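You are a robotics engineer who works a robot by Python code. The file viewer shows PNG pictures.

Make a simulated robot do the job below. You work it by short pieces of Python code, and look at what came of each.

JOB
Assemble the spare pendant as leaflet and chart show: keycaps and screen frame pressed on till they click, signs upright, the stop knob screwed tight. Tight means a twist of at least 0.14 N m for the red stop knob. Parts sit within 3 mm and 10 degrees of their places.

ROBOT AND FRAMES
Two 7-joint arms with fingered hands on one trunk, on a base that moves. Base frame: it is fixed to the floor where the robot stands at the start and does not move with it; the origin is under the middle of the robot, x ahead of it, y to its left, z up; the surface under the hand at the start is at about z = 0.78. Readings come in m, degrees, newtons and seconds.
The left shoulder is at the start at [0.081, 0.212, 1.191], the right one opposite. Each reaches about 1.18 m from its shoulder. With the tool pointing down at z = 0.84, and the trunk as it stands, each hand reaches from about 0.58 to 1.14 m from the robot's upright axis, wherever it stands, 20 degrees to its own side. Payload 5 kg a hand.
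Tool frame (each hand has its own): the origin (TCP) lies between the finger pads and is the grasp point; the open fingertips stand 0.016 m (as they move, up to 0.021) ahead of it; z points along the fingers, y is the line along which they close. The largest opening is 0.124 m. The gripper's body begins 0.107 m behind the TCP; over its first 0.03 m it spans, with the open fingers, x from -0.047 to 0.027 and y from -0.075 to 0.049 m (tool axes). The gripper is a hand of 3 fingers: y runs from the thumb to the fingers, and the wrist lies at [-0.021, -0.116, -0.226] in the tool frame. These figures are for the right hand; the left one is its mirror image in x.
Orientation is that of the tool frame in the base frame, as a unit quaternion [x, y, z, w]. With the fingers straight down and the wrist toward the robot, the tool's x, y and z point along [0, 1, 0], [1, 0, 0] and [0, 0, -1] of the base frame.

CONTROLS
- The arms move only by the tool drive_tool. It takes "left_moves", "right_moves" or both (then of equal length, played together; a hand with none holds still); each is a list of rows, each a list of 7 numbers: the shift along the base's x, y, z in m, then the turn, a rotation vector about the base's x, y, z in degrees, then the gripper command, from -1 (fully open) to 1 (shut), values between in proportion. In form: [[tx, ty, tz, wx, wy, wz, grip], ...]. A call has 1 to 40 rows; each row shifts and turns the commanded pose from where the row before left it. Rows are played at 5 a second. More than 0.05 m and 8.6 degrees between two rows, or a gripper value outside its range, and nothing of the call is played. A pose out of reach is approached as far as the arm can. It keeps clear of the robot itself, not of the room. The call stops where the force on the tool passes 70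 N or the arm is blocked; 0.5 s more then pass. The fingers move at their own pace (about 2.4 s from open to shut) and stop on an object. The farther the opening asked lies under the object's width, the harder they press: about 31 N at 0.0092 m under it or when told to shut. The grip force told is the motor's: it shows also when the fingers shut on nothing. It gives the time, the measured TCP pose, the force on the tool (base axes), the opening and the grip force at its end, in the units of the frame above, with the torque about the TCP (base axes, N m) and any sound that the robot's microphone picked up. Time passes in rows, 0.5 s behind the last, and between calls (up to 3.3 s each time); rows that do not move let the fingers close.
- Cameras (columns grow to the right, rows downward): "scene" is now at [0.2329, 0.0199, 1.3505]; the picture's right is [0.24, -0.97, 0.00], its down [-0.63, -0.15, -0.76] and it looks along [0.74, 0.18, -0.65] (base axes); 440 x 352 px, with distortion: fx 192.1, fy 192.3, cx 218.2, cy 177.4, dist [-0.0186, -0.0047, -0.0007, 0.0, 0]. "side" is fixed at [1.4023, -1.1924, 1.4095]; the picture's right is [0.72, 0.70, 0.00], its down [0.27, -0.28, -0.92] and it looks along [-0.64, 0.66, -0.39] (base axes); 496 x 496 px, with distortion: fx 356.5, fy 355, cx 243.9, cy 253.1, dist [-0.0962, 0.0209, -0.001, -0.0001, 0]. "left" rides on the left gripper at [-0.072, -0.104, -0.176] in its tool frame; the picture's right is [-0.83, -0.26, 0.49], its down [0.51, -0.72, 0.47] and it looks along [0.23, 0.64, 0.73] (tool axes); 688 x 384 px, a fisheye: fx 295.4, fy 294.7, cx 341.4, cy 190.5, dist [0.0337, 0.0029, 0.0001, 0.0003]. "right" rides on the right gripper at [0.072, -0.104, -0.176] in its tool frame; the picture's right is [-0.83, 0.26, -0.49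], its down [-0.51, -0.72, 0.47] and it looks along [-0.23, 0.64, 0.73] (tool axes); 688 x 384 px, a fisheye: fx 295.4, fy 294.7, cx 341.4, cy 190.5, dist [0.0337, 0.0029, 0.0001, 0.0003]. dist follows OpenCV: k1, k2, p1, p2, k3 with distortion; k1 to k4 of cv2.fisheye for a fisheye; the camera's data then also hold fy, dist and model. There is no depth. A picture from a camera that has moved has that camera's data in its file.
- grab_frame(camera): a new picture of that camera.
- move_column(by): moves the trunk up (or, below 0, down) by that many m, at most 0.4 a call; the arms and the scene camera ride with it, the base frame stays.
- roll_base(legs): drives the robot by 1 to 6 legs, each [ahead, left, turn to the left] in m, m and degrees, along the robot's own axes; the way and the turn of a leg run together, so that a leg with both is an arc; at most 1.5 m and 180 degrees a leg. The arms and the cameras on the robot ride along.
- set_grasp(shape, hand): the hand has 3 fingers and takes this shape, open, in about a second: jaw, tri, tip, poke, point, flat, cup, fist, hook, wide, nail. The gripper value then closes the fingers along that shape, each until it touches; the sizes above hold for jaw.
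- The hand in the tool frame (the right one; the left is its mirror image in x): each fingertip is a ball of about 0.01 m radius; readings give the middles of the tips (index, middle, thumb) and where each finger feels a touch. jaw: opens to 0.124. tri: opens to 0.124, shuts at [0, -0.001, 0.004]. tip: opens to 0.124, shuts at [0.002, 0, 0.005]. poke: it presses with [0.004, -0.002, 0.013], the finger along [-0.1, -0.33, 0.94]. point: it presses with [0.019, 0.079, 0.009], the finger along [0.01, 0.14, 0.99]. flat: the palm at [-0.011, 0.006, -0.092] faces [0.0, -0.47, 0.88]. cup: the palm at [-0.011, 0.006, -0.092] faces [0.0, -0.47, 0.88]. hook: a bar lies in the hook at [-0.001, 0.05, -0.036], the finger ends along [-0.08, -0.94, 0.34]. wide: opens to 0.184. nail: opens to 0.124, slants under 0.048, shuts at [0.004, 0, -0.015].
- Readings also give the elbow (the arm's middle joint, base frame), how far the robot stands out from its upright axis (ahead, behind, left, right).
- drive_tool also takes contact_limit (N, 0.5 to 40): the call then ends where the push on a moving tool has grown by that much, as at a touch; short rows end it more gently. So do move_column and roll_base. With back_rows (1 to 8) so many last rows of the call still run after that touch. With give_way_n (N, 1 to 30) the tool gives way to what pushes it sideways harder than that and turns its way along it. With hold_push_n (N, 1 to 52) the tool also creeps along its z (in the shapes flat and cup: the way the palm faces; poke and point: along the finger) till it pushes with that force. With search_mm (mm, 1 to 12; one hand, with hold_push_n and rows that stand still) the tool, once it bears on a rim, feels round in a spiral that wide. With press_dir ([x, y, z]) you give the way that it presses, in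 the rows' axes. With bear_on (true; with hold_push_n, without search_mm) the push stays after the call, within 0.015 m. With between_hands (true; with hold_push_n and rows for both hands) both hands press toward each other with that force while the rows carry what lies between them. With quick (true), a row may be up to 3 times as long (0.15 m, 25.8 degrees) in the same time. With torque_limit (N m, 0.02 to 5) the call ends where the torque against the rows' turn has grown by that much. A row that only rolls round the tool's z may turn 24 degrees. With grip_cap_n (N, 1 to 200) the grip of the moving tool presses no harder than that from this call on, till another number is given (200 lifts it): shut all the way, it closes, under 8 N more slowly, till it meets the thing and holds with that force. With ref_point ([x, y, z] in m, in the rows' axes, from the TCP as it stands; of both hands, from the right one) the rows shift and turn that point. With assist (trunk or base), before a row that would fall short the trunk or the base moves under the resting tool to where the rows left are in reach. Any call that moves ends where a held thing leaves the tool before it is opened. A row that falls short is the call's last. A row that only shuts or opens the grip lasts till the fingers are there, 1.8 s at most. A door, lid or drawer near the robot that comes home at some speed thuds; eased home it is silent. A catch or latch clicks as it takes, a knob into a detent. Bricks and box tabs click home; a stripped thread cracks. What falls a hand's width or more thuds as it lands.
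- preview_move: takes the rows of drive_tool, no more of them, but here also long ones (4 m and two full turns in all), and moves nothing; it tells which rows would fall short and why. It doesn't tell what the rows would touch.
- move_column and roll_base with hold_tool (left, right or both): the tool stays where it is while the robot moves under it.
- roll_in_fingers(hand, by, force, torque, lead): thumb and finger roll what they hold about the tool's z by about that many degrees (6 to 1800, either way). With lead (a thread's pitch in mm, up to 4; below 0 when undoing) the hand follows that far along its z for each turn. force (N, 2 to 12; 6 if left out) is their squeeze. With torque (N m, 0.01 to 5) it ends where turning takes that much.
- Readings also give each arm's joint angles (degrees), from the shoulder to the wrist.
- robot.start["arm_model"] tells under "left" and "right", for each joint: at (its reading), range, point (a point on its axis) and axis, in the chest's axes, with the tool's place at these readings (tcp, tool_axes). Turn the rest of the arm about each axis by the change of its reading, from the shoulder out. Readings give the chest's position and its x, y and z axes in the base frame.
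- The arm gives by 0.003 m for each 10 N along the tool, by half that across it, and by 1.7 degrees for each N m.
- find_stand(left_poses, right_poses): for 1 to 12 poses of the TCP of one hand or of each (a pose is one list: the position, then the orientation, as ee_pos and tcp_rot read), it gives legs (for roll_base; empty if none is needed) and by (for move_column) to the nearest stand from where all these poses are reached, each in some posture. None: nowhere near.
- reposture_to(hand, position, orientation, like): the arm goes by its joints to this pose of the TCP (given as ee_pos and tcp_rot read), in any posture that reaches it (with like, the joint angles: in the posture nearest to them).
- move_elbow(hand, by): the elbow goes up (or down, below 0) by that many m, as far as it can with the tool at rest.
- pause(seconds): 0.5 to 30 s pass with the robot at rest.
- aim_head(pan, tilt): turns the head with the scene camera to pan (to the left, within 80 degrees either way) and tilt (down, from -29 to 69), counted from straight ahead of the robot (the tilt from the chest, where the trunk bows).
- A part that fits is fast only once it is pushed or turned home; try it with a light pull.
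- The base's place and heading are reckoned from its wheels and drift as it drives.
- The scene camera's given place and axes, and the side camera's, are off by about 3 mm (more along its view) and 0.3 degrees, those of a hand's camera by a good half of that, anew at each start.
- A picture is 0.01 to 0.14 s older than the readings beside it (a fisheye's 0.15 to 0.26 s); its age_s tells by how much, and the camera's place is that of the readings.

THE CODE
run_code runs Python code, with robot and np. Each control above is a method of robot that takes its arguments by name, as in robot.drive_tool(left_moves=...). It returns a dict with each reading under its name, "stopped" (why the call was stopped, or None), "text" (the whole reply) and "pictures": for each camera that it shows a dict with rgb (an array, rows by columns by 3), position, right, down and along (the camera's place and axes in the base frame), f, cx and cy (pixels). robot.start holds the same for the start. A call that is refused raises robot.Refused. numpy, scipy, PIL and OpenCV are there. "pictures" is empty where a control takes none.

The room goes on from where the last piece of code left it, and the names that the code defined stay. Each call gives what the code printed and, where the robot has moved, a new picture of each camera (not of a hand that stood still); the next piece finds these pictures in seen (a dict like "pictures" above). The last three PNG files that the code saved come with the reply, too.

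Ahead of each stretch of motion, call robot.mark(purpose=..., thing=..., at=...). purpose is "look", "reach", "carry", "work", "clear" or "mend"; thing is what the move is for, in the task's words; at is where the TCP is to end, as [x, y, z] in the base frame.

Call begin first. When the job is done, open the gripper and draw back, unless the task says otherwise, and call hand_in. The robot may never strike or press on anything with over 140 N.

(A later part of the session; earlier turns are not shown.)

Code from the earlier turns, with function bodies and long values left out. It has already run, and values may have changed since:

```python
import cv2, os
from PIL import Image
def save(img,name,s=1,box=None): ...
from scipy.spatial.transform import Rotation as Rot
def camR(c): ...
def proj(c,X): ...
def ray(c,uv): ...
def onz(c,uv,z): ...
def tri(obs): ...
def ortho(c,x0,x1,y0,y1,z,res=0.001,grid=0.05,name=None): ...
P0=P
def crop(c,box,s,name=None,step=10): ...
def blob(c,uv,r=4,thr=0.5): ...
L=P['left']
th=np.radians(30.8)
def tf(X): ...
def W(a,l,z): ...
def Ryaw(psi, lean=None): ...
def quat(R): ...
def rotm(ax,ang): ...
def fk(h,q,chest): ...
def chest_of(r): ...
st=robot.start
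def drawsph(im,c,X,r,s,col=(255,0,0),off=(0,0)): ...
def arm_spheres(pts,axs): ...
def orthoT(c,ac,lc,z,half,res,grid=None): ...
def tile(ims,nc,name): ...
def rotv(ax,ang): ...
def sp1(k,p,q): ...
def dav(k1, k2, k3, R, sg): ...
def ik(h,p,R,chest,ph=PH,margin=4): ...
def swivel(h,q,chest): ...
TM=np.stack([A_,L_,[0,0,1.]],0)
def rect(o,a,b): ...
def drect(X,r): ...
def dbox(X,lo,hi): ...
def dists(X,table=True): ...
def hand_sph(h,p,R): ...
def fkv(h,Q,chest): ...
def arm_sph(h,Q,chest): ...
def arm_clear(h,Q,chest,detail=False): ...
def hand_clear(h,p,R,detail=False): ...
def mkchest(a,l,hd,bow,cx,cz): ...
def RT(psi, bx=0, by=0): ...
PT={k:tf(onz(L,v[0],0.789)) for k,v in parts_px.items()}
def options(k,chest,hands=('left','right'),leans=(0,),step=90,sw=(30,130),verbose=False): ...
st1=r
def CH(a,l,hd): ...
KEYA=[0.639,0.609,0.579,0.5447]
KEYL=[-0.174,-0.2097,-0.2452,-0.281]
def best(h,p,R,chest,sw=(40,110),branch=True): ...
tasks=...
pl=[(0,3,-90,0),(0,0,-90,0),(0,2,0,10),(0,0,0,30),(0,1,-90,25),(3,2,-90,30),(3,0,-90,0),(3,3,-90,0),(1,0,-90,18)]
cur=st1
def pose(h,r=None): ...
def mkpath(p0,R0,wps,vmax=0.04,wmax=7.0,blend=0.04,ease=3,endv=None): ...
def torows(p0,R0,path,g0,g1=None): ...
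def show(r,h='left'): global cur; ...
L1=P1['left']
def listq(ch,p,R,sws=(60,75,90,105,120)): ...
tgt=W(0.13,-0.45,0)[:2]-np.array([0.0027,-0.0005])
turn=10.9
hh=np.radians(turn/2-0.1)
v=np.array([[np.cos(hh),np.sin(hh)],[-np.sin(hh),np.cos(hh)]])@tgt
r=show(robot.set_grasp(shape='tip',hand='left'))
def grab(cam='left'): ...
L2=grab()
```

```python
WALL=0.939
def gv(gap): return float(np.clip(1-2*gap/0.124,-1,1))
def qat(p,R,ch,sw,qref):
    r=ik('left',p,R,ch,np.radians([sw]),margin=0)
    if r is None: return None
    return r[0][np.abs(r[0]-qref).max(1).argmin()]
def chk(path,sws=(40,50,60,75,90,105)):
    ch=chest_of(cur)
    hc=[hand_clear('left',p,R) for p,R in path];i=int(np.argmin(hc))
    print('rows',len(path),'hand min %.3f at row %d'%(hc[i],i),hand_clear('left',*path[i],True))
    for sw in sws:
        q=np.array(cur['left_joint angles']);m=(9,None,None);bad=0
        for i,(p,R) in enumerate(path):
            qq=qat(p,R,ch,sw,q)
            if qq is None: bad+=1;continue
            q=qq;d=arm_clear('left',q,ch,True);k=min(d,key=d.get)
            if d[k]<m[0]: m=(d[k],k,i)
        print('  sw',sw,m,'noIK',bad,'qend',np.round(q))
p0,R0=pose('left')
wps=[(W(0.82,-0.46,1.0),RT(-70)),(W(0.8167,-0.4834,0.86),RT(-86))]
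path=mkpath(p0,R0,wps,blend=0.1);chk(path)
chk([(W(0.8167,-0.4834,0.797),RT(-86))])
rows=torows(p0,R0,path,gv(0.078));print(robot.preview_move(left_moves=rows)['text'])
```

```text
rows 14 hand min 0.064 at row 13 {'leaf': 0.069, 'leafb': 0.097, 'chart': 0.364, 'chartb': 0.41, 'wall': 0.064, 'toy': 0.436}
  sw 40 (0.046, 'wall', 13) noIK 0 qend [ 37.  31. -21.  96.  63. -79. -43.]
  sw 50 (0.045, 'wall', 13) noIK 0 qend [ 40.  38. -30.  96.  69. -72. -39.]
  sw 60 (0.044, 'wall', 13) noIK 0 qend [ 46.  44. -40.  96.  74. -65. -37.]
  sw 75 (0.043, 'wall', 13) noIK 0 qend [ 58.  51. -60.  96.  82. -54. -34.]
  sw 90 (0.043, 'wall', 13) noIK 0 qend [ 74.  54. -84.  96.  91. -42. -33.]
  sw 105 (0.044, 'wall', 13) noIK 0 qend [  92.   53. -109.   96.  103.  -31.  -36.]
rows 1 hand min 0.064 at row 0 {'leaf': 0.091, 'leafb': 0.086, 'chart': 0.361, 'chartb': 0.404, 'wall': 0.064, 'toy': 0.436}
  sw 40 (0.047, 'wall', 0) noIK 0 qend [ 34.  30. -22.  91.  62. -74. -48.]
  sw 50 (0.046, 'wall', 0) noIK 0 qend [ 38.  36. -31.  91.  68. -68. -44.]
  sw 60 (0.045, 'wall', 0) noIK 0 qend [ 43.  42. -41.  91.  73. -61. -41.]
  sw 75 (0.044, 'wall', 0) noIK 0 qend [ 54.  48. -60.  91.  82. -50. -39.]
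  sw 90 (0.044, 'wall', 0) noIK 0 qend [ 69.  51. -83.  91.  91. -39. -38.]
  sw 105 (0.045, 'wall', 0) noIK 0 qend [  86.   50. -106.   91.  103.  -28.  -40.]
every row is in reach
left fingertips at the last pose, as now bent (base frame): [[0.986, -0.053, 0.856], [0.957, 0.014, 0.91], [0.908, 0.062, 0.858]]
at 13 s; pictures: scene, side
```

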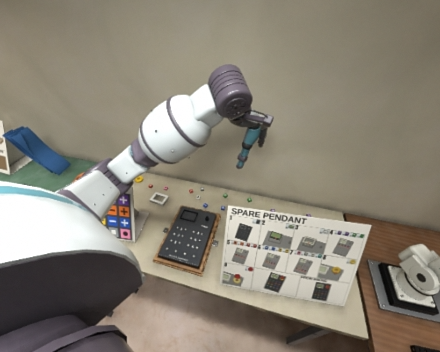

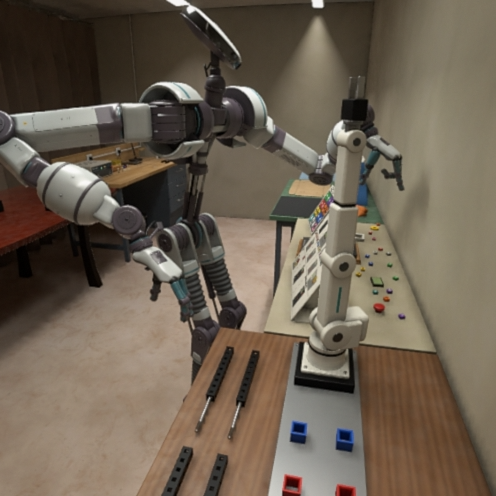

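```python
LOG=[]
def go(wps,g,pre=0,post=0,check=True,**kw):
    p0,R0=pose('left')
    pk={k:kw.pop(k) for k in('vmax','wmax','blend','ease') if k in kw}
    path=mkpath(p0,R0,wps,**pk)
    rows=[[0,0,0,0,0,0,g]]*pre+torows(p0,R0,path,g)+[[0,0,0,0,0,0,g]]*post
    q0=cur['left_joint angles']
    r=show(robot.drive_tool(left_moves=rows,**kw))
    LOG.append((q0,p0,R0,path,r['left_joint angles'],chest_of(r)))
    return r
robot.mark(purpose='reach',thing='screen',at=[float(x) for x in W(0.8167,-0.4834,0.797)])
r=go([(W(0.82,-0.46,1.0),RT(-70)),(W(0.8167,-0.4834,0.835),RT(-86))],gv(0.078),blend=0.1)
L3=grab();print(L3['position'],r['pictures']['left']['position'])
crop(L3,(230,130,480,384),4,'a.png')
Image.fromarray(orthoT(L3,0.817,-0.483,0.792,0.1,0.0002,0.01)).save('b.png')
```

```text
t 16.3 stop: None | tcp [ 0.817  -0.4856  0.8351] psi -86.4 tilt y -0.2 x -0.2 F [ 0.1371  0.0347 -1.2   ] T [0.02, 0.01, 0.04] gap 0.0781 grip 0.0
   q [ 41.6  40.1 -35.2  94.   71.3 -67.1 -40.4] sw 55 armclr 0.044 handclr 0.063 tips [[-0.0005, 0.0482, 0.0051], [0.0132, -0.0038, -0.0569], [0.0008, -0.05, 0.0042]]
   >> left joints allow a turn about the tool's z of : [150.0, -190.0]
Traceback (most recent call last):
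  File "code22", line 14, in <module>
    L3=grab();print(L3['position'],r['pictures']['left']['position'])
                                   ~~~~~~~~~~~~~^^^^^^^^
KeyError: 'left'
at 16 s; pictures: scene, left, side
```

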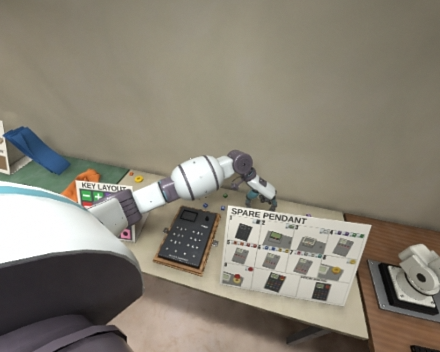

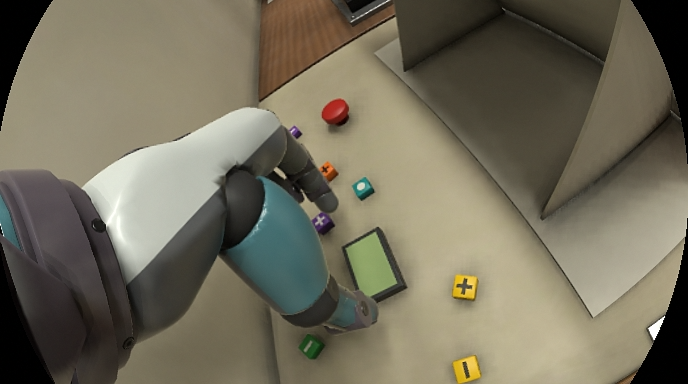

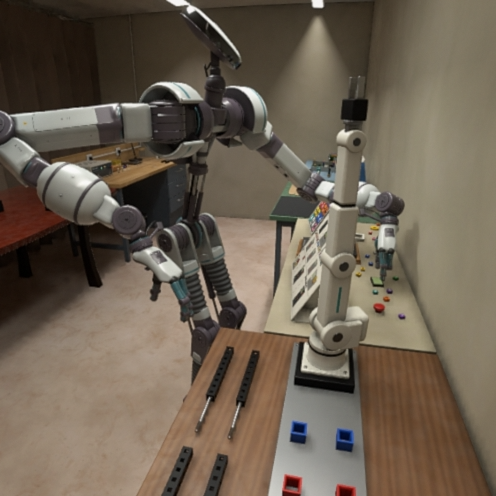

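```python
g=robot.grab_frame(camera='left');print(g['text']);print(g.keys())
L3=g['pictures']['left'];print(L3['position'],seen['left']['position'])
crop(L3,(270,90,500,384),4,'a.png')
Image.fromarray(orthoT(L3,0.817,-0.483,0.792,0.11,0.0002,0.01)).save('b.png')
crop(seen['side'],(350,170,430,300),8,'c.png')
```

```text
taken
dict_keys(['stopped', 'text', 'taken', 'pictures'])
[0.8315 0.0465 1.0118] [0.8315 0.0465 1.0118]
at 16 s; pictures: a.png, b.png, c.png
```

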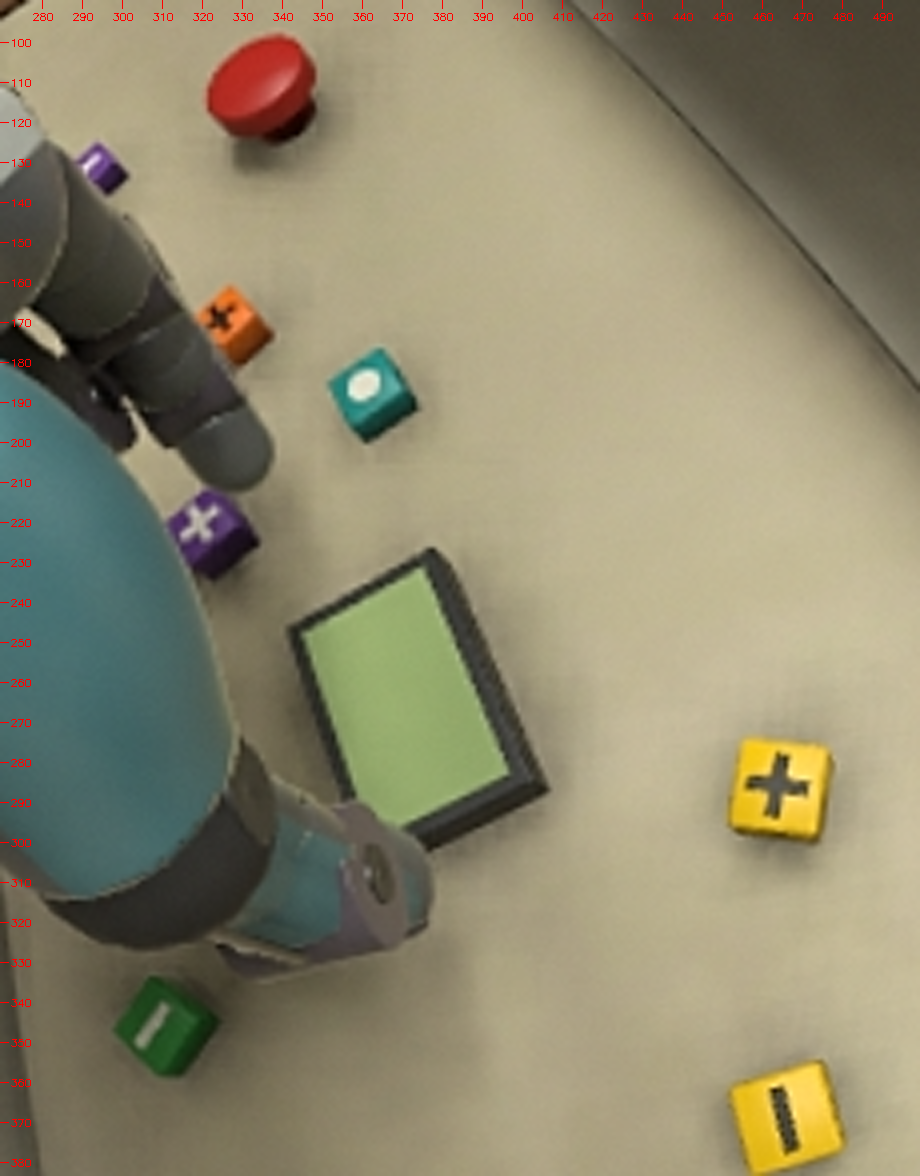

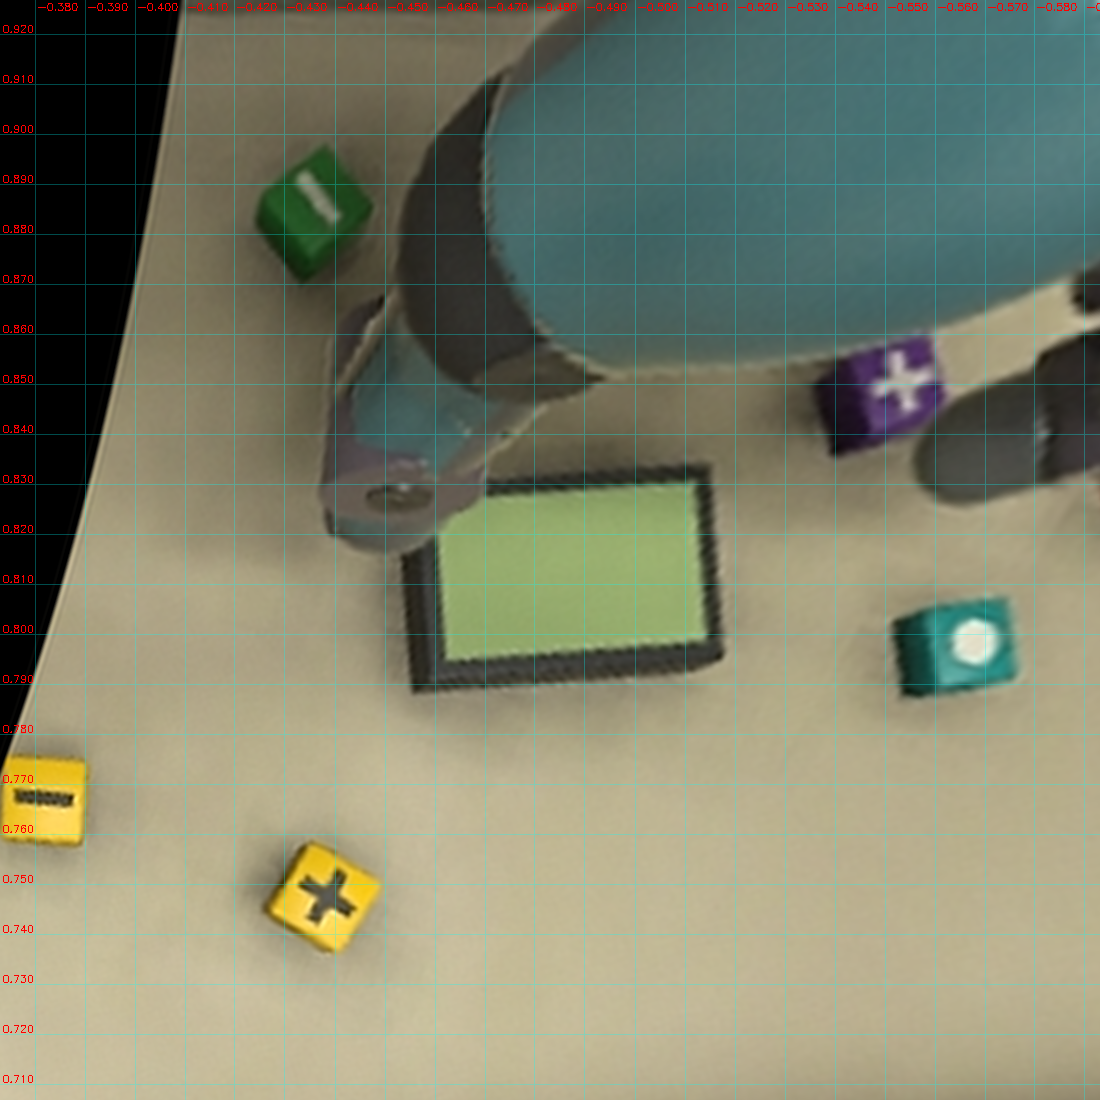

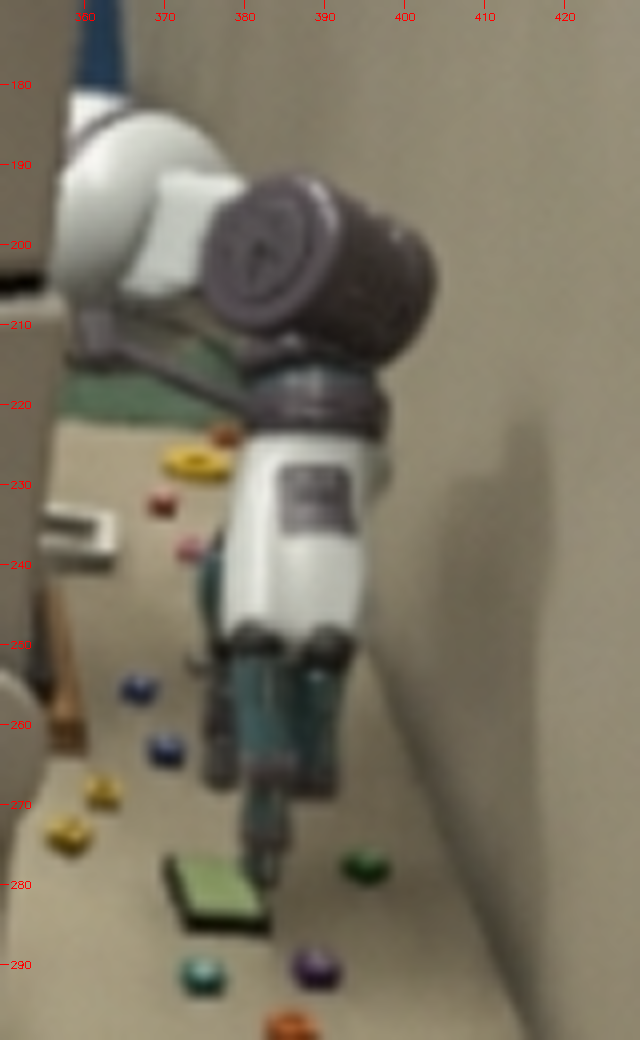

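```python
from scipy.optimize import least_squares
from scipy.special import erf
def sdpoly(uv,PX):
    # signed distance (inside +) to convex polygon
    a=uv;b=np.roll(uv,-1,0);e=b-a;n=np.stack([-e[:,1],e[:,0]],1);n/=np.linalg.norm(n,axis=1)[:,None]+1e-12
    if ((uv.mean(0)-a)*n).sum()<0: n=-n
    return (PX@n.T-(a*n).sum(1)).min(1)
def cov(d,s): return 0.5*(1+erf(d/(s*1.414)))
def rectp(w,h): return np.array([[-w,-h],[w,-h],[w,h],[-w,h]])/2
def signpolys(kind,sl,sw):
    # local coords: x = ahead (up of sign), y = left
    if kind=='-': return [rectp(sw,sl)]
    if kind=='+': return [rectp(sw,sl),rectp(sl,sw)]
    if kind=='o': t=np.arange(16)*np.pi/8;return [0.39*sl*np.stack([np.cos(t),np.sin(t)],1)]
    if kind=='s': return [rectp(0.66*sl,0.66*sl)]
    if kind=='t': return [np.array([[0.48,0],[-0.36,0.45],[-0.36,-0.45]])*sl]
    if kind=='scr': return [rectp(sw,sl)]
    return []
def boxgeo(ctr,Ro,dim):
    # ctr = centre of top face, Ro object axes (x ahead,y left,z up); dim = (wx,wy,h,taper)
    wx,wy,h,tp=dim[:4]
    top=np.c_[rectp(wx,wy),np.zeros(4)];bot=np.c_[rectp(wx+2*tp,wy+2*tp),-h*np.ones(4)]
    return ctr+top@Ro.T,ctr+bot@Ro.T
def basis(c,PX,ctr,Ro,dim,kind,sig):
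    T,B=boxgeo(ctr,Ro,dim);ut=proj(c,T);ub=proj(c,B)
    allp=np.r_[ut,ub];hull=allp[cv2.convexHull(allp.astype(np.float32),returnPoints=False)[:,0]]
    sil=cov(sdpoly(hull,PX),sig);top=cov(sdpoly(ut,PX),sig);sides=[]
    for i in range(4):
        j=(i+1)%4;n=np.cross(B[j]-B[i],T[i]-B[i]);n*=np.sign(n@((T[i]+T[j])/2-ctr))
        if n@(c['position']-T[i])>0: sides.append(cov(sdpoly(np.array([ut[i],ut[j],ub[j],ub[i]]),PX),sig))
        else: sides.append(np.zeros(len(PX)))
    sides=np.array(sides);sides=sides/(sides.sum(0)+1e-6)*np.clip(sil-top,0,1)
    sp=signpolys(kind,dim[4],dim[5])
    sg=cov(np.max([sdpoly(proj(c,ctr+np.c_[s,np.zeros(len(s))]@Ro.T),PX) for s in sp],0),sig) if sp else np.zeros(len(PX))
    m=PX.mean(0);x=(PX-m)/15;bg=1-sil
    dsil=sdpoly(hull,PX)
    return np.stack([bg,bg*x[:,0],bg*x[:,1],bg*np.exp(np.minimum(dsil,0)/3),top-sg,sg,*sides],1)
def roi(c,ctr,Ro,dim,mask=None,pad=4):
    T,B=boxgeo(ctr,Ro,dim);allp=proj(c,np.r_[T,B]);hull=allp[cv2.convexHull(allp.astype(np.float32),returnPoints=False)[:,0]]
    lo=np.maximum(np.floor(allp.min(0))-pad,0).astype(int);hi=np.minimum(np.ceil(allp.max(0))+pad,[c['rgb'].shape[1]-1,c['rgb'].shape[0]-1]).astype(int)
    U,V=np.meshgrid(np.arange(lo[0],hi[0]+1),np.arange(lo[1],hi[1]+1));PX=np.stack([U.ravel(),V.ravel()],1)
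    k=sdpoly(hull,PX.astype(float))>-pad
    if mask is not None: k&=~mask[PX[:,1],PX[:,0]]
    PX=PX[k];return PX.astype(float),c['rgb'][PX[:,1],PX[:,0]].astype(float)
def resid(c,PX,Y,ctr,Ro,dim,kind,sig=0.6):
    Bm=basis(c,PX,ctr,Ro,dim,kind,sig)
    co=np.linalg.solve(Bm.T@Bm+1e-3*np.eye(Bm.shape[1]),Bm.T@Y)
    return (Bm@co-Y).ravel()
def Rz_(yaw): return rotm([0,0,1],th+np.radians(yaw))
def overlay(c,objs,box,s=8,name=None,mask=None):
    im=crop(c,box,s,None,0);off=np.array(box[:2])
    if mask is not None:
        mm=cv2.resize(mask[box[1]:box[3],box[0]:box[2]].astype(np.uint8),None,fx=s,fy=s,interpolation=cv2.INTER_NEAREST)
        cs,_=cv2.findContours(mm,cv2.RETR_LIST,cv2.CHAIN_APPROX_NONE);cv2.drawContours(im,cs,-1,(255,0,255),1)
    def pl(X,col,closed=True): cv2.polylines(im,[np.round((proj(c,X)-off+0.5)*s*16).astype(np.int32)],closed,col,1,cv2.LINE_AA,4)
    for ctr,Ro,dim,kind in objs:
        T,B=boxgeo(ctr,Ro,dim);pl(T,(0,255,255));pl(B,(255,128,0))
        for i in range(4): pl(np.array([T[i],B[i]]),(255,128,0),False)
        for sp in signpolys(kind,dim[4],dim[5]): pl(ctr+np.c_[sp,np.zeros(len(sp))]@Ro.T,(255,0,0))
    if name: Image.fromarray(im).save(name)
    return im
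def around(c,X,hw=28):
    u,v=np.round(proj(c,X)).astype(int);H,Wd=c['rgb'].shape[:2];u=int(np.clip(u,hw,Wd-hw));v=int(np.clip(v,hw,H-hw));return (u-hw,v-hw,u+hw,v+hw)
KIND={k:k[-1] for k in PT if k[-1] in '+-'};KIND.update(teal='o',pink='o',gray='s',white='t')
def polymask(polys,shape=(384,688)):
    m=np.zeros(shape,np.uint8)
    for p in polys: cv2.fillPoly(m,[np.array(p,np.int32)],1)
    return m.astype(bool)
M3=polymask([[(0,100),(270,108),(285,128),(306,145),(322,178),(339,198),(338,210),(328,215),(313,210),(311,216),(320,240),(331,272),(340,283),(363,288),(379,306),(379,322),(335,336),(300,328),(0,384)]])
ini={'yellow+':(0.7477,-0.4288,-32),'yellow-':(0.767,-0.372,-3),'teal':(0.7985,-0.568,8),'green-':(0.8875,-0.4265,-53),'purple+':(0.8505,-0.553,14)}
names=list(ini);ZC=0.792
dim0=np.array([0.0165,0.0165,0.009,0.0003,0.012,0.003])
rois=[roi(L3,W(*ini[k][:2],ZC),Rz_(ini[k][2]),dim0,M3) for k in names]
def f(x):
    dim=np.array([x[0],x[0],x[1],x[2],x[3],x[4]])/1000
    return np.concatenate([resid(L3,*rois[i],W(x[6+3*i]/1000,x[7+3*i]/1000,ZC),Rz_(x[8+3*i]),dim,KIND[k],x[5]) for i,k in enumerate(names)])
x0=np.r_[16.5,9,0.3,12,3,0.6,np.ravel([[ini[k][0]*1000,ini[k][1]*1000,ini[k][2]] for k in names])]
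s=least_squares(lambda d:f(x0+d),np.zeros(len(x0)),diff_step=None,x_scale=1.0,loss='soft_l1',f_scale=10,jac=lambda d:np.stack([(f(x0+d+0.02*e)-f(x0+d-0.02*e))/0.04 for e in np.eye(len(x0))],1),max_nfev=20)
x=x0+s.x;print(x[:6],x[6:].reshape(-1,3),np.sqrt(np.mean(s.fun**2)))
dim=np.array([x[0],x[0],x[1],x[2],x[3],x[4]])/1000
tile([overlay(L3,[(W(x[6+3*i]/1000,x[7+3*i]/1000,ZC),Rz_(x[8+3*i]),dim,KIND[k])],around(L3,W(*ini[k][:2],ZC),22),10,mask=M3) for i,k in enumerate(names)],3,'a.png')
```

```text
[16.0549 10.4289 -0.131  11.5815  2.6326  0.59  ] [[ 748.9545 -431.6566  -32.1472]
 [ 767.3727 -381.7046   -3.3715]
 [ 798.4869 -567.7786    6.6587]
 [ 884.5274 -433.5995  -56.8666]
 [ 850.4753 -553.3344   15.8424]] 20.520262792068934
at 16 s; pictures: a.png
```

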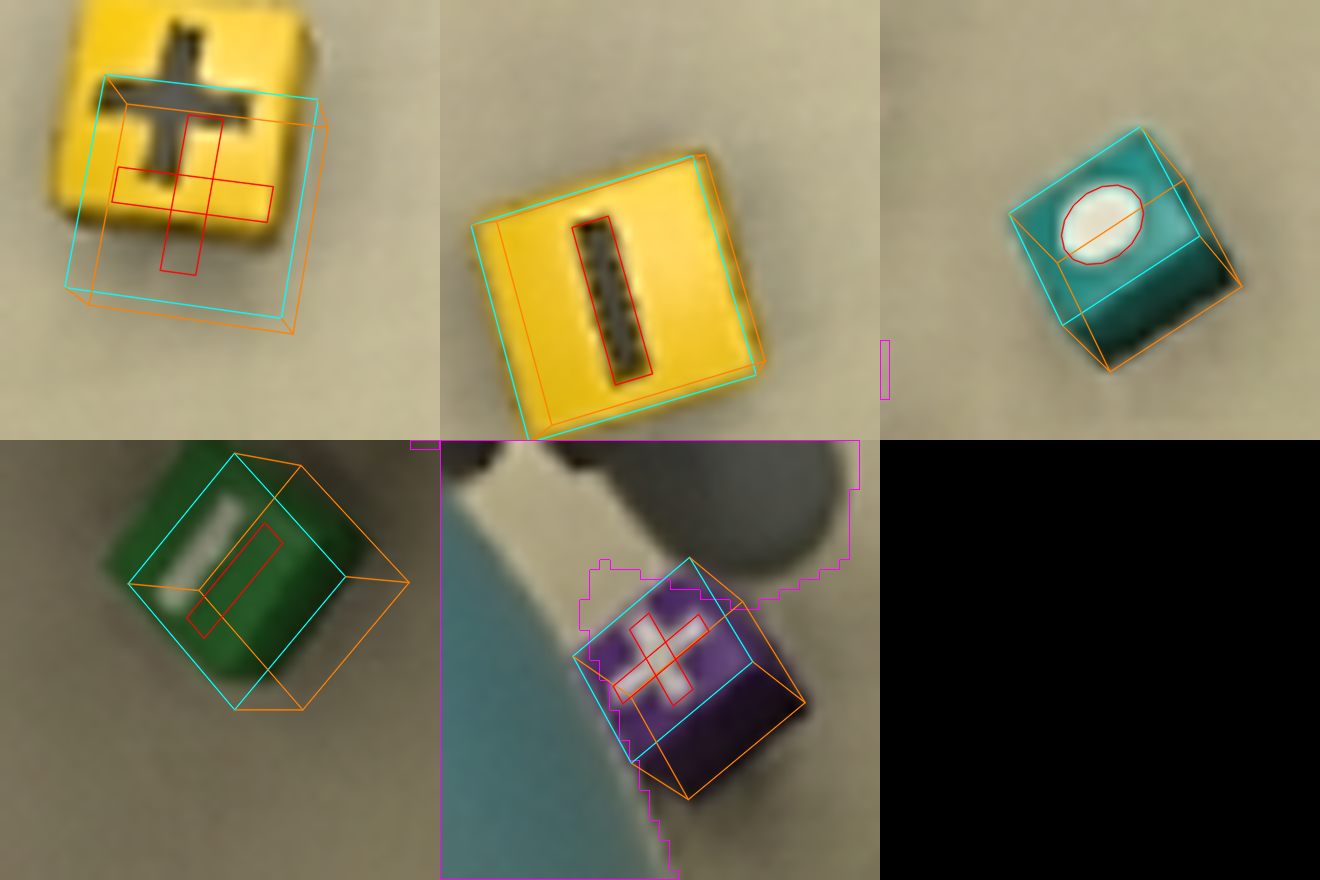

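```python
def lm(fun,x0,step=0.02,nfev=15,fs=10):
    x0=np.array(x0,float);E=np.eye(len(x0))*np.broadcast_to(step,len(x0))
    s=least_squares(lambda d:fun(x0+d),np.zeros(len(x0)),jac=lambda d:np.stack([(fun(x0+d+e)-fun(x0+d-e))/(2*e.sum()) for e in E],1),loss='soft_l1',f_scale=fs,max_nfev=nfev)
    return x0+s.x,np.sqrt(np.mean(s.fun**2)),s
CAPD=np.array([0.016,0.016,0.010,0.0,0.0116,0.0026])
def fitcap(c,a,l,yaw,kind,z=None,mask=None,dim=None,rng=0.006,dyaw=(0,)):
    z=ZC if z is None else z;dim=CAPD if dim is None else dim
    if rng>0:
        pxmm=np.linalg.norm(W(a,l,z)-c['position'])/c['f']
        PX,Y=roi(c,W(a,l,z),Rz_(yaw),dim,mask,pad=int(rng/pxmm)+3);bs=None
        for da in np.arange(-rng,rng+1e-6,0.0015):
            for dl in np.arange(-rng,rng+1e-6,0.0015):
              for dy in dyaw:
                e=(resid(c,PX,Y,W(a+da,l+dl,z),Rz_(yaw+dy),dim,kind,0.9)**2).sum()
                if bs is None or e<bs[0]: bs=(e,a+da,l+dl,yaw+dy)
        _,a,l,yaw=bs
    for it in range(2):
        PX,Y=roi(c,W(a,l,z),Rz_(yaw),dim,mask)
        x,e,s=lm(lambda x:resid(c,PX,Y,W(x[0]/1000,x[1]/1000,z),Rz_(x[2]),dim,kind),[a*1000,l*1000,yaw])
        a,l,yaw=x[0]/1000,x[1]/1000,x[2]
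    return a,l,yaw,e
ini={'yellow+':(0.7477,-0.4387,-32),'yellow-':(0.767,-0.3817,-3),'teal':(0.7985,-0.568,8),'green-':(0.8875,-0.4365,-53),'purple+':(0.8505,-0.553,14),'orange+':(0.832,-0.612,22),'purple-':(0.868,-0.712,-70)}
F={}
for k,v in ini.items():
    F[('L3',k)]=fitcap(L3,*v,KIND[k],mask=M3);F[('L2',k)]=fitcap(L2,*v,KIND[k]);F[('L0',k)]=fitcap(L,*v,KIND[k])
    print(k,np.array(F[('L3',k)]),np.array(F[('L2',k)]),np.array(F[('L0',k)]))
    X,r_=tri([(c,proj(c,W(*F[(n,k)][:2],ZC))) for n,c in(('L2',L2),('L3',L3))]);print('    tri',tf(X),r_)
tile([overlay(L3,[(W(*F[('L3',k)][:2],ZC),Rz_(F[('L3',k)][2]),CAPD,KIND[k])],around(L3,W(*F[('L3',k)][:2],ZC),20),9,mask=M3) for k in ini],4,'a.png')
```

```text
yellow+ [  0.7476  -0.4383 -31.8976  16.1485] [  0.7527  -0.4348 -32.5163  10.7023] [  0.7556  -0.439  -32.3879  14.4796]
    tri [ 0.7481 -0.4345  0.8107] [array([0.32, 0.84]), array([-2.16, -0.08])]
yellow- [ 0.7673 -0.3817 -3.8347 14.9232] [ 0.7725 -0.3782 -4.6682  8.8929] [ 0.7751 -0.3813 -3.6809 10.4954]
    tri [ 0.7623 -0.3832  0.8364] [array([0.14, 0.71]), array([-2.01, -0.47])]
teal [ 0.7985 -0.5677  7.1532 11.4864] [ 0.8032 -0.5648  8.7049  8.9771] [ 0.8062 -0.5682  8.2884  8.3592]
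    tri [ 0.7993 -0.5634  0.7977] [array([1.  , 0.85]), array([-2.24,  0.82])]
green- [  0.8871  -0.4367 -51.193    6.8383] [  0.8933  -0.4338 -51.9536   8.0187] [  0.8962  -0.4373 -53.8647  10.9097]
    tri [ 0.8922 -0.4358  0.7885] [array([1.61, 0.08]), array([-2.12,  2.6 ])]
purple+ [ 0.8505 -0.5533 15.8813 13.2584] [ 0.8552 -0.5492 16.1238 10.8355] [ 0.8584 -0.5535 20.044  15.729 ]
    tri [ 0.8501 -0.5484  0.7983] [array([1.29, 0.68]), array([-2.37,  1.3 ])]
orange+ [ 0.8317 -0.6132 18.3134 19.3625] [ 0.8368 -0.6092 17.7699 11.2308] [ 0.8393 -0.6129 17.0271 12.0903]
    tri [ 0.832  -0.6074  0.798 ] [array([1.21, 0.79]), array([-2.2 ,  0.99])]
purple- [  0.867   -0.7135 -71.4668  12.263 ] [  0.8719  -0.7101 -70.2705  10.9296] [  0.8744  -0.714  -71.9668  12.1895]
    tri [ 0.8675 -0.7082  0.7959] [array([1.17, 0.64]), array([-1.7 ,  0.84])]
at 16 s; pictures: a.png
```

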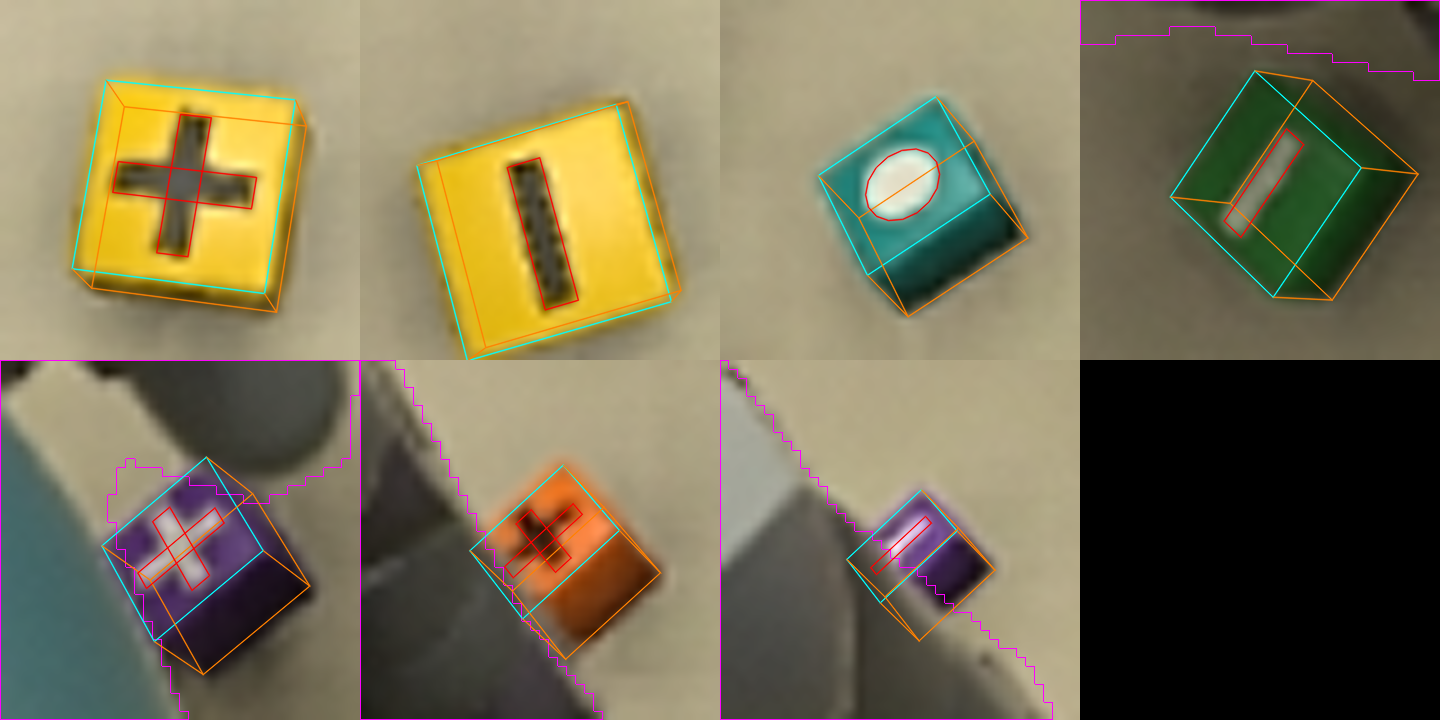

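```python
MNT=np.zeros(6)
def fix(c,m=None):
    m=MNT if m is None else m
    raw=c.get('raw',c);Rw=camR(raw).T;U,_,Vt=np.linalg.svd(Rw);Rw=U@Vt
    Rn=Rw@Rot.from_rotvec(np.radians(m[3:])).as_matrix()
    d=dict(raw);d.update(position=np.asarray(raw['position'])+Rw@m[:3]/1000,right=Rn[:,0],down=Rn[:,1],along=Rn[:,2],raw=raw)
    return d
OBS=[]  # (camera raw, key, uv, sigma, tag)
for (n,k),v in F.items():
    c={'L0':L,'L2':L2,'L3':L3}[n];OBS.append((c,k,proj(c,W(v[0],v[1],ZC)),0.15 if k not in('orange+','purple-') else 0.4,n))
def BA(OBS,verbose=True):
    keys=sorted(set(o[1] for o in OBS));cams=[];
    for o in OBS:
        if not any(o[0] is c for c in cams): cams.append(o[0])
    ci=[[o[0] is c for c in cams].index(True) for o in OBS]
    def zof(k,x): return (792+x[6] if not isinstance(k,tuple) else 825+x[7])/1000
    ini_={}
    for o in OBS: ini_[o[1]]=tf(onz(o[0],o[2],0.825 if isinstance(o[1],tuple) else 0.792))[:2]*1000
    n0=11+6*len(cams)
    def fun(x):
        cs=[fix(c,x[:6]+x[11+6*i:17+6*i]) for i,c in enumerate(cams)];res=[]
        for o,i in zip(OBS,ci):
            j=keys.index(o[1]);a,l=(ini_[o[1]]+x[n0+2*j:n0+2*j+2])/1000
            if o[4]=='L0': a,l=a+x[8]/1000-np.radians(x[10])*(l+0.4),l+x[9]/1000+np.radians(x[10])*(a-0.7)
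            res+=list((proj(cs[i],W(a,l,zof(o[1],x)))-o[2])/o[3])
        res+=list(x[:3]/2.0)+list(x[3:6]/0.2)+[x[6]/3,x[7]/3,x[8]/6,x[9]/6,x[10]/0.5]
        pc=x[11:n0].reshape(-1,6);res+=list((pc[:,:3]/0.3).ravel())+list((pc[:,3:]/0.05).ravel())
        return np.array(res)
    s=least_squares(fun,np.zeros(n0+2*len(keys)),jac='2-point',diff_step=None,loss='soft_l1')
    x=s.x;cv=np.linalg.inv(s.jac.T@s.jac);sd=np.sqrt(np.diag(cv))
    if verbose: print('mount',x[:6],'+-',sd[:6],'\nz',x[6:8],sd[6:8],'drift',x[8:11],'rms',np.sqrt(np.mean(s.fun**2)));print(x[11:n0].reshape(-1,6))
    return x,{k:np.r_[(ini_[k]+x[n0+2*j:n0+2*j+2])/1000,zof(k,x)] for j,k in enumerate(keys)}
x,pts_=BA(OBS);print(pts_)
p,R=pose('left')
for m in(np.zeros(6),x[:6]): print([proj(fix(L3,m),p+R@np.array(t)) for t in cur['left_fingertips']])
im=crop(L3,(295,170,395,340),7,None,10)
for m,col in((np.zeros(6),(255,0,0)),(x[:6],(0,255,0))):
    for t in(0,2): drawsph(im,fix(L3,m),p+R@np.array(cur['left_fingertips'][t]),0.008,7,col,(295,170))
Image.fromarray(im).save('a.png')
```

```text
mount [ 0.3753  2.1009 -2.8136 -0.1438  0.2454 -0.0071] +- [1.3851 1.4419 1.9467 0.1394 0.1883 0.1743] 
z [-0.7358  0.    ] [2.3501 3.    ] drift [ 3.6526 -2.6676 -0.0308] rms 0.6088344437690937
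[[-0.0522  0.0119 -0.0423 -0.0001  0.0042  0.0174]
 [ 0.0457  0.0006 -0.0081 -0.0087  0.0049 -0.0169]
 [ 0.0145  0.0202  0.0133  0.0014  0.0006 -0.0009]]
{'green-': array([ 0.8872, -0.4328,  0.7913]), 'orange+': array([ 0.831 , -0.6091,  0.7913]), 'purple+': array([ 0.8499, -0.5494,  0.7913]), 'purple-': array([ 0.8661, -0.7096,  0.7913]), 'teal': array([ 0.7978, -0.5641,  0.7913]), 'yellow+': array([ 0.747 , -0.4343,  0.7913]), 'yellow-': array([ 0.7669, -0.3774,  0.7913])}
[array([328.9013, 205.3774]), array([276.2746, 237.0543]), array([362.0642, 316.7073])]
[array([327.3307, 202.0026]), array([275.3484, 232.1808]), array([360.0543, 311.4396])]
at 16 s; pictures: a.png
```

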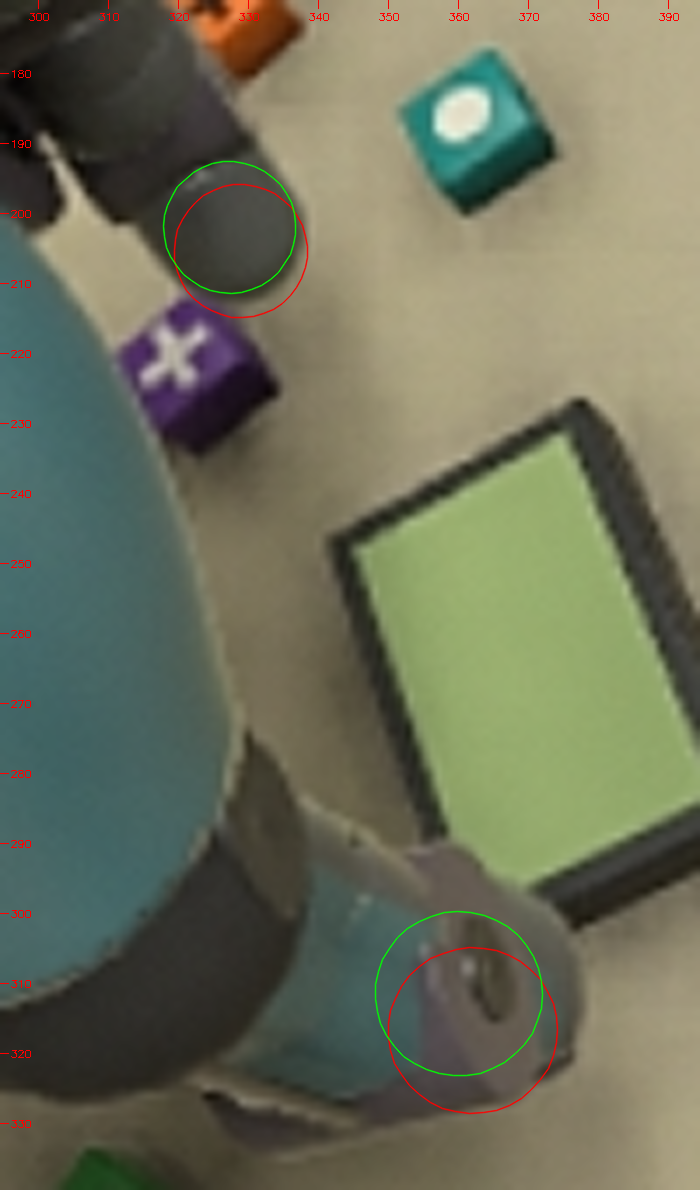

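```python
MNT=x[:6].copy();ZC=0.7913
c=fix(L3)
SCD=np.array([0.038,0.058,0.008,0,0.052,0.032])
PX,Y=roi(c,W(0.8142,-0.4845,0.790),Rz_(4),SCD,M3,pad=6)
def fs(x): return resid(c,PX,Y,W(x[0]/1000,x[1]/1000,(781.3+x[5])/1000),Rz_(x[2]),np.array([x[3],x[4],x[5],0,x[6],x[7]])/1000,'scr')
xs,e,_=lm(fs,[814.2,-484.5,4,38,58,9,52,32],nfev=30);print(xs,e)
SCD=np.array([xs[3],xs[4],xs[5],0,xs[6],xs[7]])/1000
overlay(c,[(W(xs[0]/1000,xs[1]/1000,(781.3+xs[5])/1000),Rz_(xs[2]),SCD,'scr')],(325,210,425,320),8,'a.png',M3)
```

```text
[ 811.4944 -482.1668    4.0975   39.1418   58.4179   12.1038   51.8563   31.7976] 7.746222791974113
at 16 s; pictures: a.png
```

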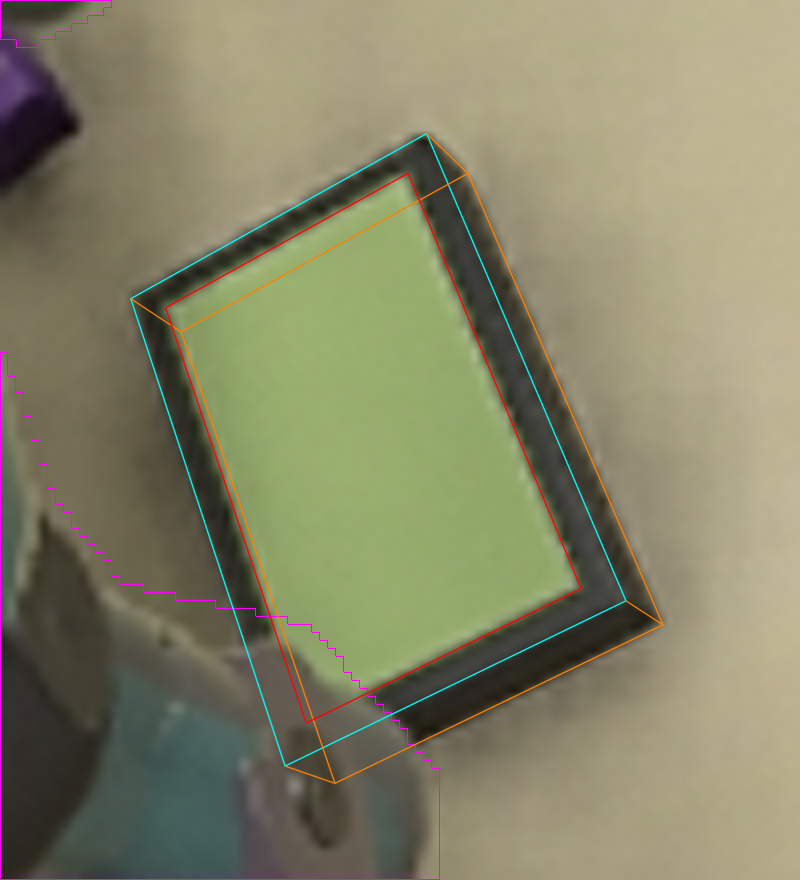

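```python
def rows_to(wps,g,**pk):
    p0,R0=pose('left');return torows(p0,R0,mkpath(p0,R0,wps,**pk),g)
def lin(d,n,g): return [[float(x) for x in np.r_[np.array(d)/n,0,0,0,g]] for _ in range(n)]
def drive(rows,**kw):
    q0=cur['left_joint angles'];p0,R0=pose('left')
    r=show(robot.drive_tool(left_moves=rows,**kw));LOG.append((q0,p0,R0,rows,r['left_joint angles'],chest_of(r)));return r
g=gv(0.074)
rows=rows_to([(W(0.8115,-0.4822,0.815),RT(-85.9)),(W(0.8115,-0.4822,0.7995),RT(-85.9))],g,vmax=0.012,blend=0.008,ease=2)+lin([0,0,-0.008],8,g)
r=drive(rows,contact_limit=3)
print(r['text'][:200])
L4=fix(grab());crop(L4,(290,170,420,330),6,'a.png')
```

```text
t 19.7 stop: stopped in row 12 (left hand): the force on the tool changed by as much as was asked; the commanded pose now lies on the row's line, as far along as the tool got | tcp [ 0.81   -0.4794  0.7955] psi -85.8 tilt y 0.1 x -0.0 F [ 0.1718 -0.1024  0.3   ] T [-0.04, -0.03, 0.02] gap 0.075 grip 0.1
   q [ 39.2  39.6 -35.6  92.2  70.1 -63.9 -42.4] sw 55 armclr 0.053 handclr 0.072 tips [[0.0001, 0.0462, 0.0049], [0.0132, -0.0038, -0.0569], [-0.0001, -0.0477, 0.0046]]
   >> left_touch : [[-0.0043, 0.0504, 0.0154], None, None]
   >> left joints allow a turn about the tool's z of : [150.0, -190.0]
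   >> stopped in row 12 (left hand) : the force on the tool changed by as much as was asked; the commanded pose now lies on the row's line, as far along as the tool got
time_s: 19.7
left_ee_pos: [0.9412, 0.003, 0.7955]
left_tcp_rot: [0.954, 0.301, 0.001, 0.0]
left_contact_force: [0.2, 0.0, 0.3]
left_wrist_torque: [-0.04, -0.03, 0.02]
left_finger_gap: 0.075
left_finge
at 20 s; pictures: scene, left, side, a.png
```

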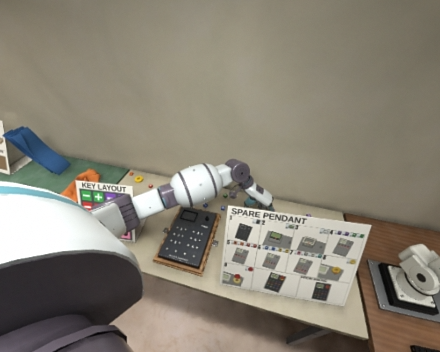

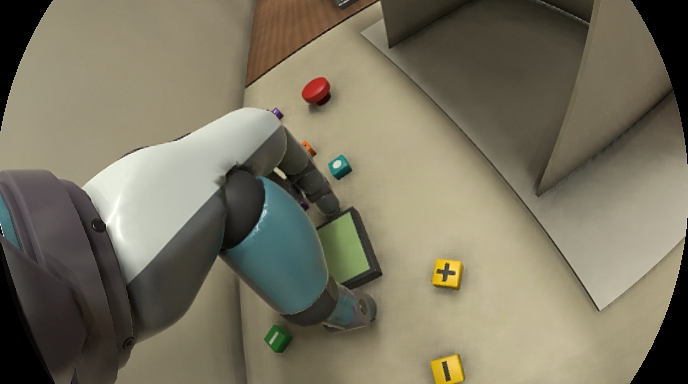

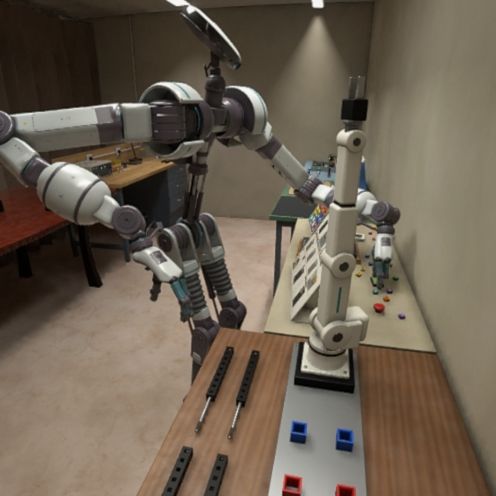

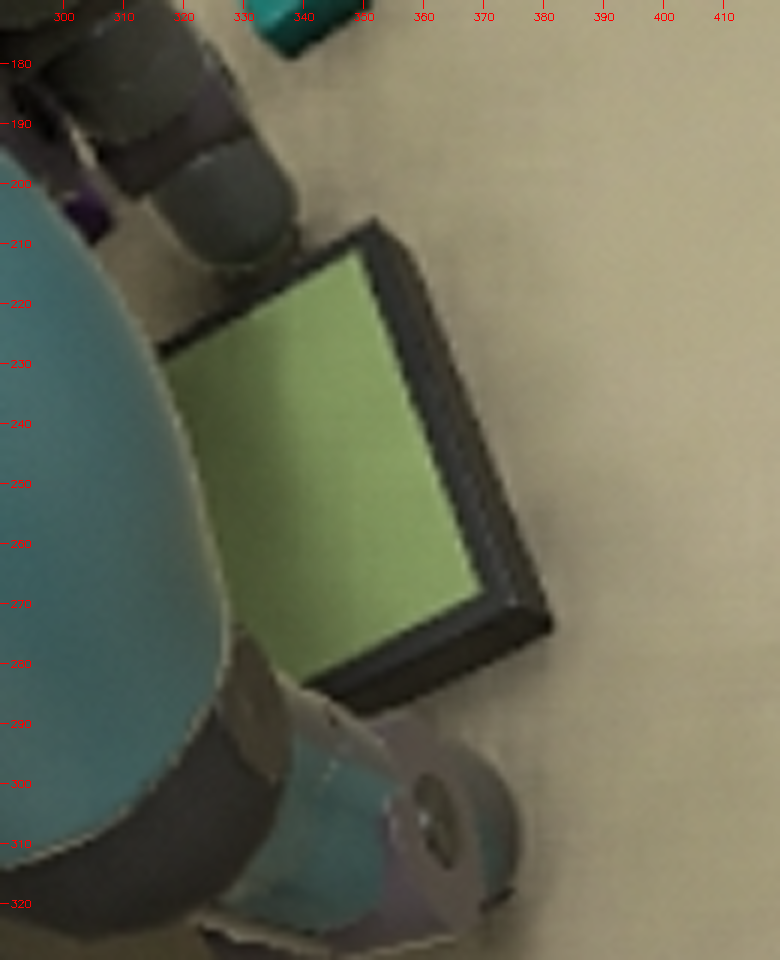

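```python
def camrel(c,r):
    p,R=pose('left',r);Rc=camR(c).T;return R.T@(c['position']-p),R.T@Rc
for c,r_ in((P0['left'],st),(L1,st1)): print(camrel(c,r_))
a0,b0=camrel(P0['left'],st)
U,_,Vt=np.linalg.svd(b0);CR=U@Vt;CP=a0
def campose(c):
    raw=c.get('raw',c);Rc=camR(raw).T;U,_,Vt=np.linalg.svd(Rc);R=U@Vt@CR.T
    return np.asarray(raw['position'])-R@CP,R
def psis(R):
    y=TM@R[:,1];psi=np.degrees(np.arctan2(y[1],y[0]));e=Rot.from_matrix(Ryaw(psi).T@R).as_rotvec(degrees=True);return np.array([psi,e[1],e[0]])
for c in(L2,L3,L4): p,R=campose(c);print(tf(p),psis(R))
```

```text
(array([-0.0724, -0.1023, -0.1761]), array([[-0.8306,  0.5064,  0.2317],
       [-0.2617, -0.7221,  0.6404],
       [ 0.4916,  0.4713,  0.7322]]))
(array([-0.0738, -0.1033, -0.1773]), array([[-0.8299,  0.507 ,  0.2329],
       [-0.2608, -0.7216,  0.6413],
       [ 0.4931,  0.4715,  0.7311]]))
[ 0.7858 -0.4128  1.1422] [-20.3092   0.0389  -0.2158]
[ 0.8164 -0.4839  0.8359] [-86.3498  -0.1527  -0.1962]
[ 0.8112 -0.4789  0.7957] [-85.8566   0.312   -0.1113]
at 20 s; pictures: none, as the robot has not moved
```

```python
CP=np.array([-0.0722,-0.1036,-0.1762])
MH=polymask([[(0,100),(270,105),(285,126),(306,143),(322,176),(341,199),(340,212),(329,217),(313,212),(311,216),(320,240),(331,272),(340,281),(363,286),(378,304),(378,322),(335,336),(300,328),(0,384)]])
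c3=fix(L3)
for k in('yellow+','yellow-','teal','green-'):
    v=pts_[k];y0=F[('L3',k)][2]
    a3=fitcap(c3,v[0],v[1],y0,KIND[k],mask=M3,rng=0);a4=fitcap(L4,v[0],v[1],y0,KIND[k],mask=MH,rng=0.003)
    print(k,np.array(a3),np.array(a4),1000*(np.array(a4)-a3)[:2])
    OBS.append((L4['raw'],k,proj(L4,W(a4[0],a4[1],ZC)),0.15,'L4'))
for c in(L2,L3,L4): p,R=campose(c);print(tf(p),psis(R))
```

```text
yellow+ [  0.7469  -0.4343 -31.9421  16.3669] [  0.7467  -0.4334 -31.4439  16.5264] [-0.1817  0.918 ]
yellow- [ 0.7668 -0.3774 -3.8896 14.8941] [ 0.7664 -0.3769 -4.3448 15.8452] [-0.3467  0.5202]
teal [ 0.7978 -0.5639  6.9703 11.5416] [ 0.797  -0.5616  7.249   9.9724] [-0.7982  2.345 ]
green- [  0.887   -0.4327 -51.2482   6.8059] [  0.8857  -0.4319 -51.6299   6.9337] [-1.337   0.8119]
[ 0.7869 -0.4135  1.1421] [-20.3092   0.0389  -0.2158]
[ 0.8163 -0.4852  0.8358] [-86.3498  -0.1527  -0.1962]
[ 0.8111 -0.4802  0.7956] [-85.8566   0.312   -0.1113]
at 20 s; pictures: none, as the robot has not moved
```

```python
ZT=0.780;ZC=0.7905
CPOSE=None
def pose(h,r=None):
    if r is None and h=='left' and CPOSE is not None and CPOSE[0] is cur: return CPOSE[1].copy(),CPOSE[2].copy()
    r=r or cur
    return np.array(r[h+'_ee_pos'],float),Rot.from_quat(r[h+'_tcp_rot']).as_matrix()
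def look():
    global CPOSE
    c=fix(grab());p,R=campose(c);CPOSE=(cur,p,R);return c
c=look();p,R=pose('left')
PX,Y=roi(c,W(0.8115,-0.4822,0.792),Rz_(4),SCD,MH,pad=6)
def fs(x): return resid(c,PX,Y,W(x[0]/1000,x[1]/1000,x[3]/1000),Rz_(x[2]),SCD,'scr')
xs,e,_=lm(fs,[811.5,-482.2,4,792],nfev=30);print(xs,e,tf(p),psis(R))
print('in tool',R.T@(W(xs[0]/1000,xs[1]/1000,xs[3]/1000)-p))
xs,e,_=lm(lambda x:fs(np.r_[x,792]),[811.5,-482.2,4],nfev=30);print(xs,e)
print('in tool',R.T@(W(xs[0]/1000,xs[1]/1000,0.792)-p))
```

```text
[ 811.4299 -481.5486    4.1815  791.6824] 18.77220968675291 [ 0.8111 -0.4802  0.7956] [-85.8566   0.312   -0.1113]
in tool [0.0002 0.0013 0.0039]
[ 811.3198 -481.3792    4.1983] 18.778537377118223
in tool [0.0001 0.0011 0.0036]
at 20 s; pictures: none, as the robot has not moved
```

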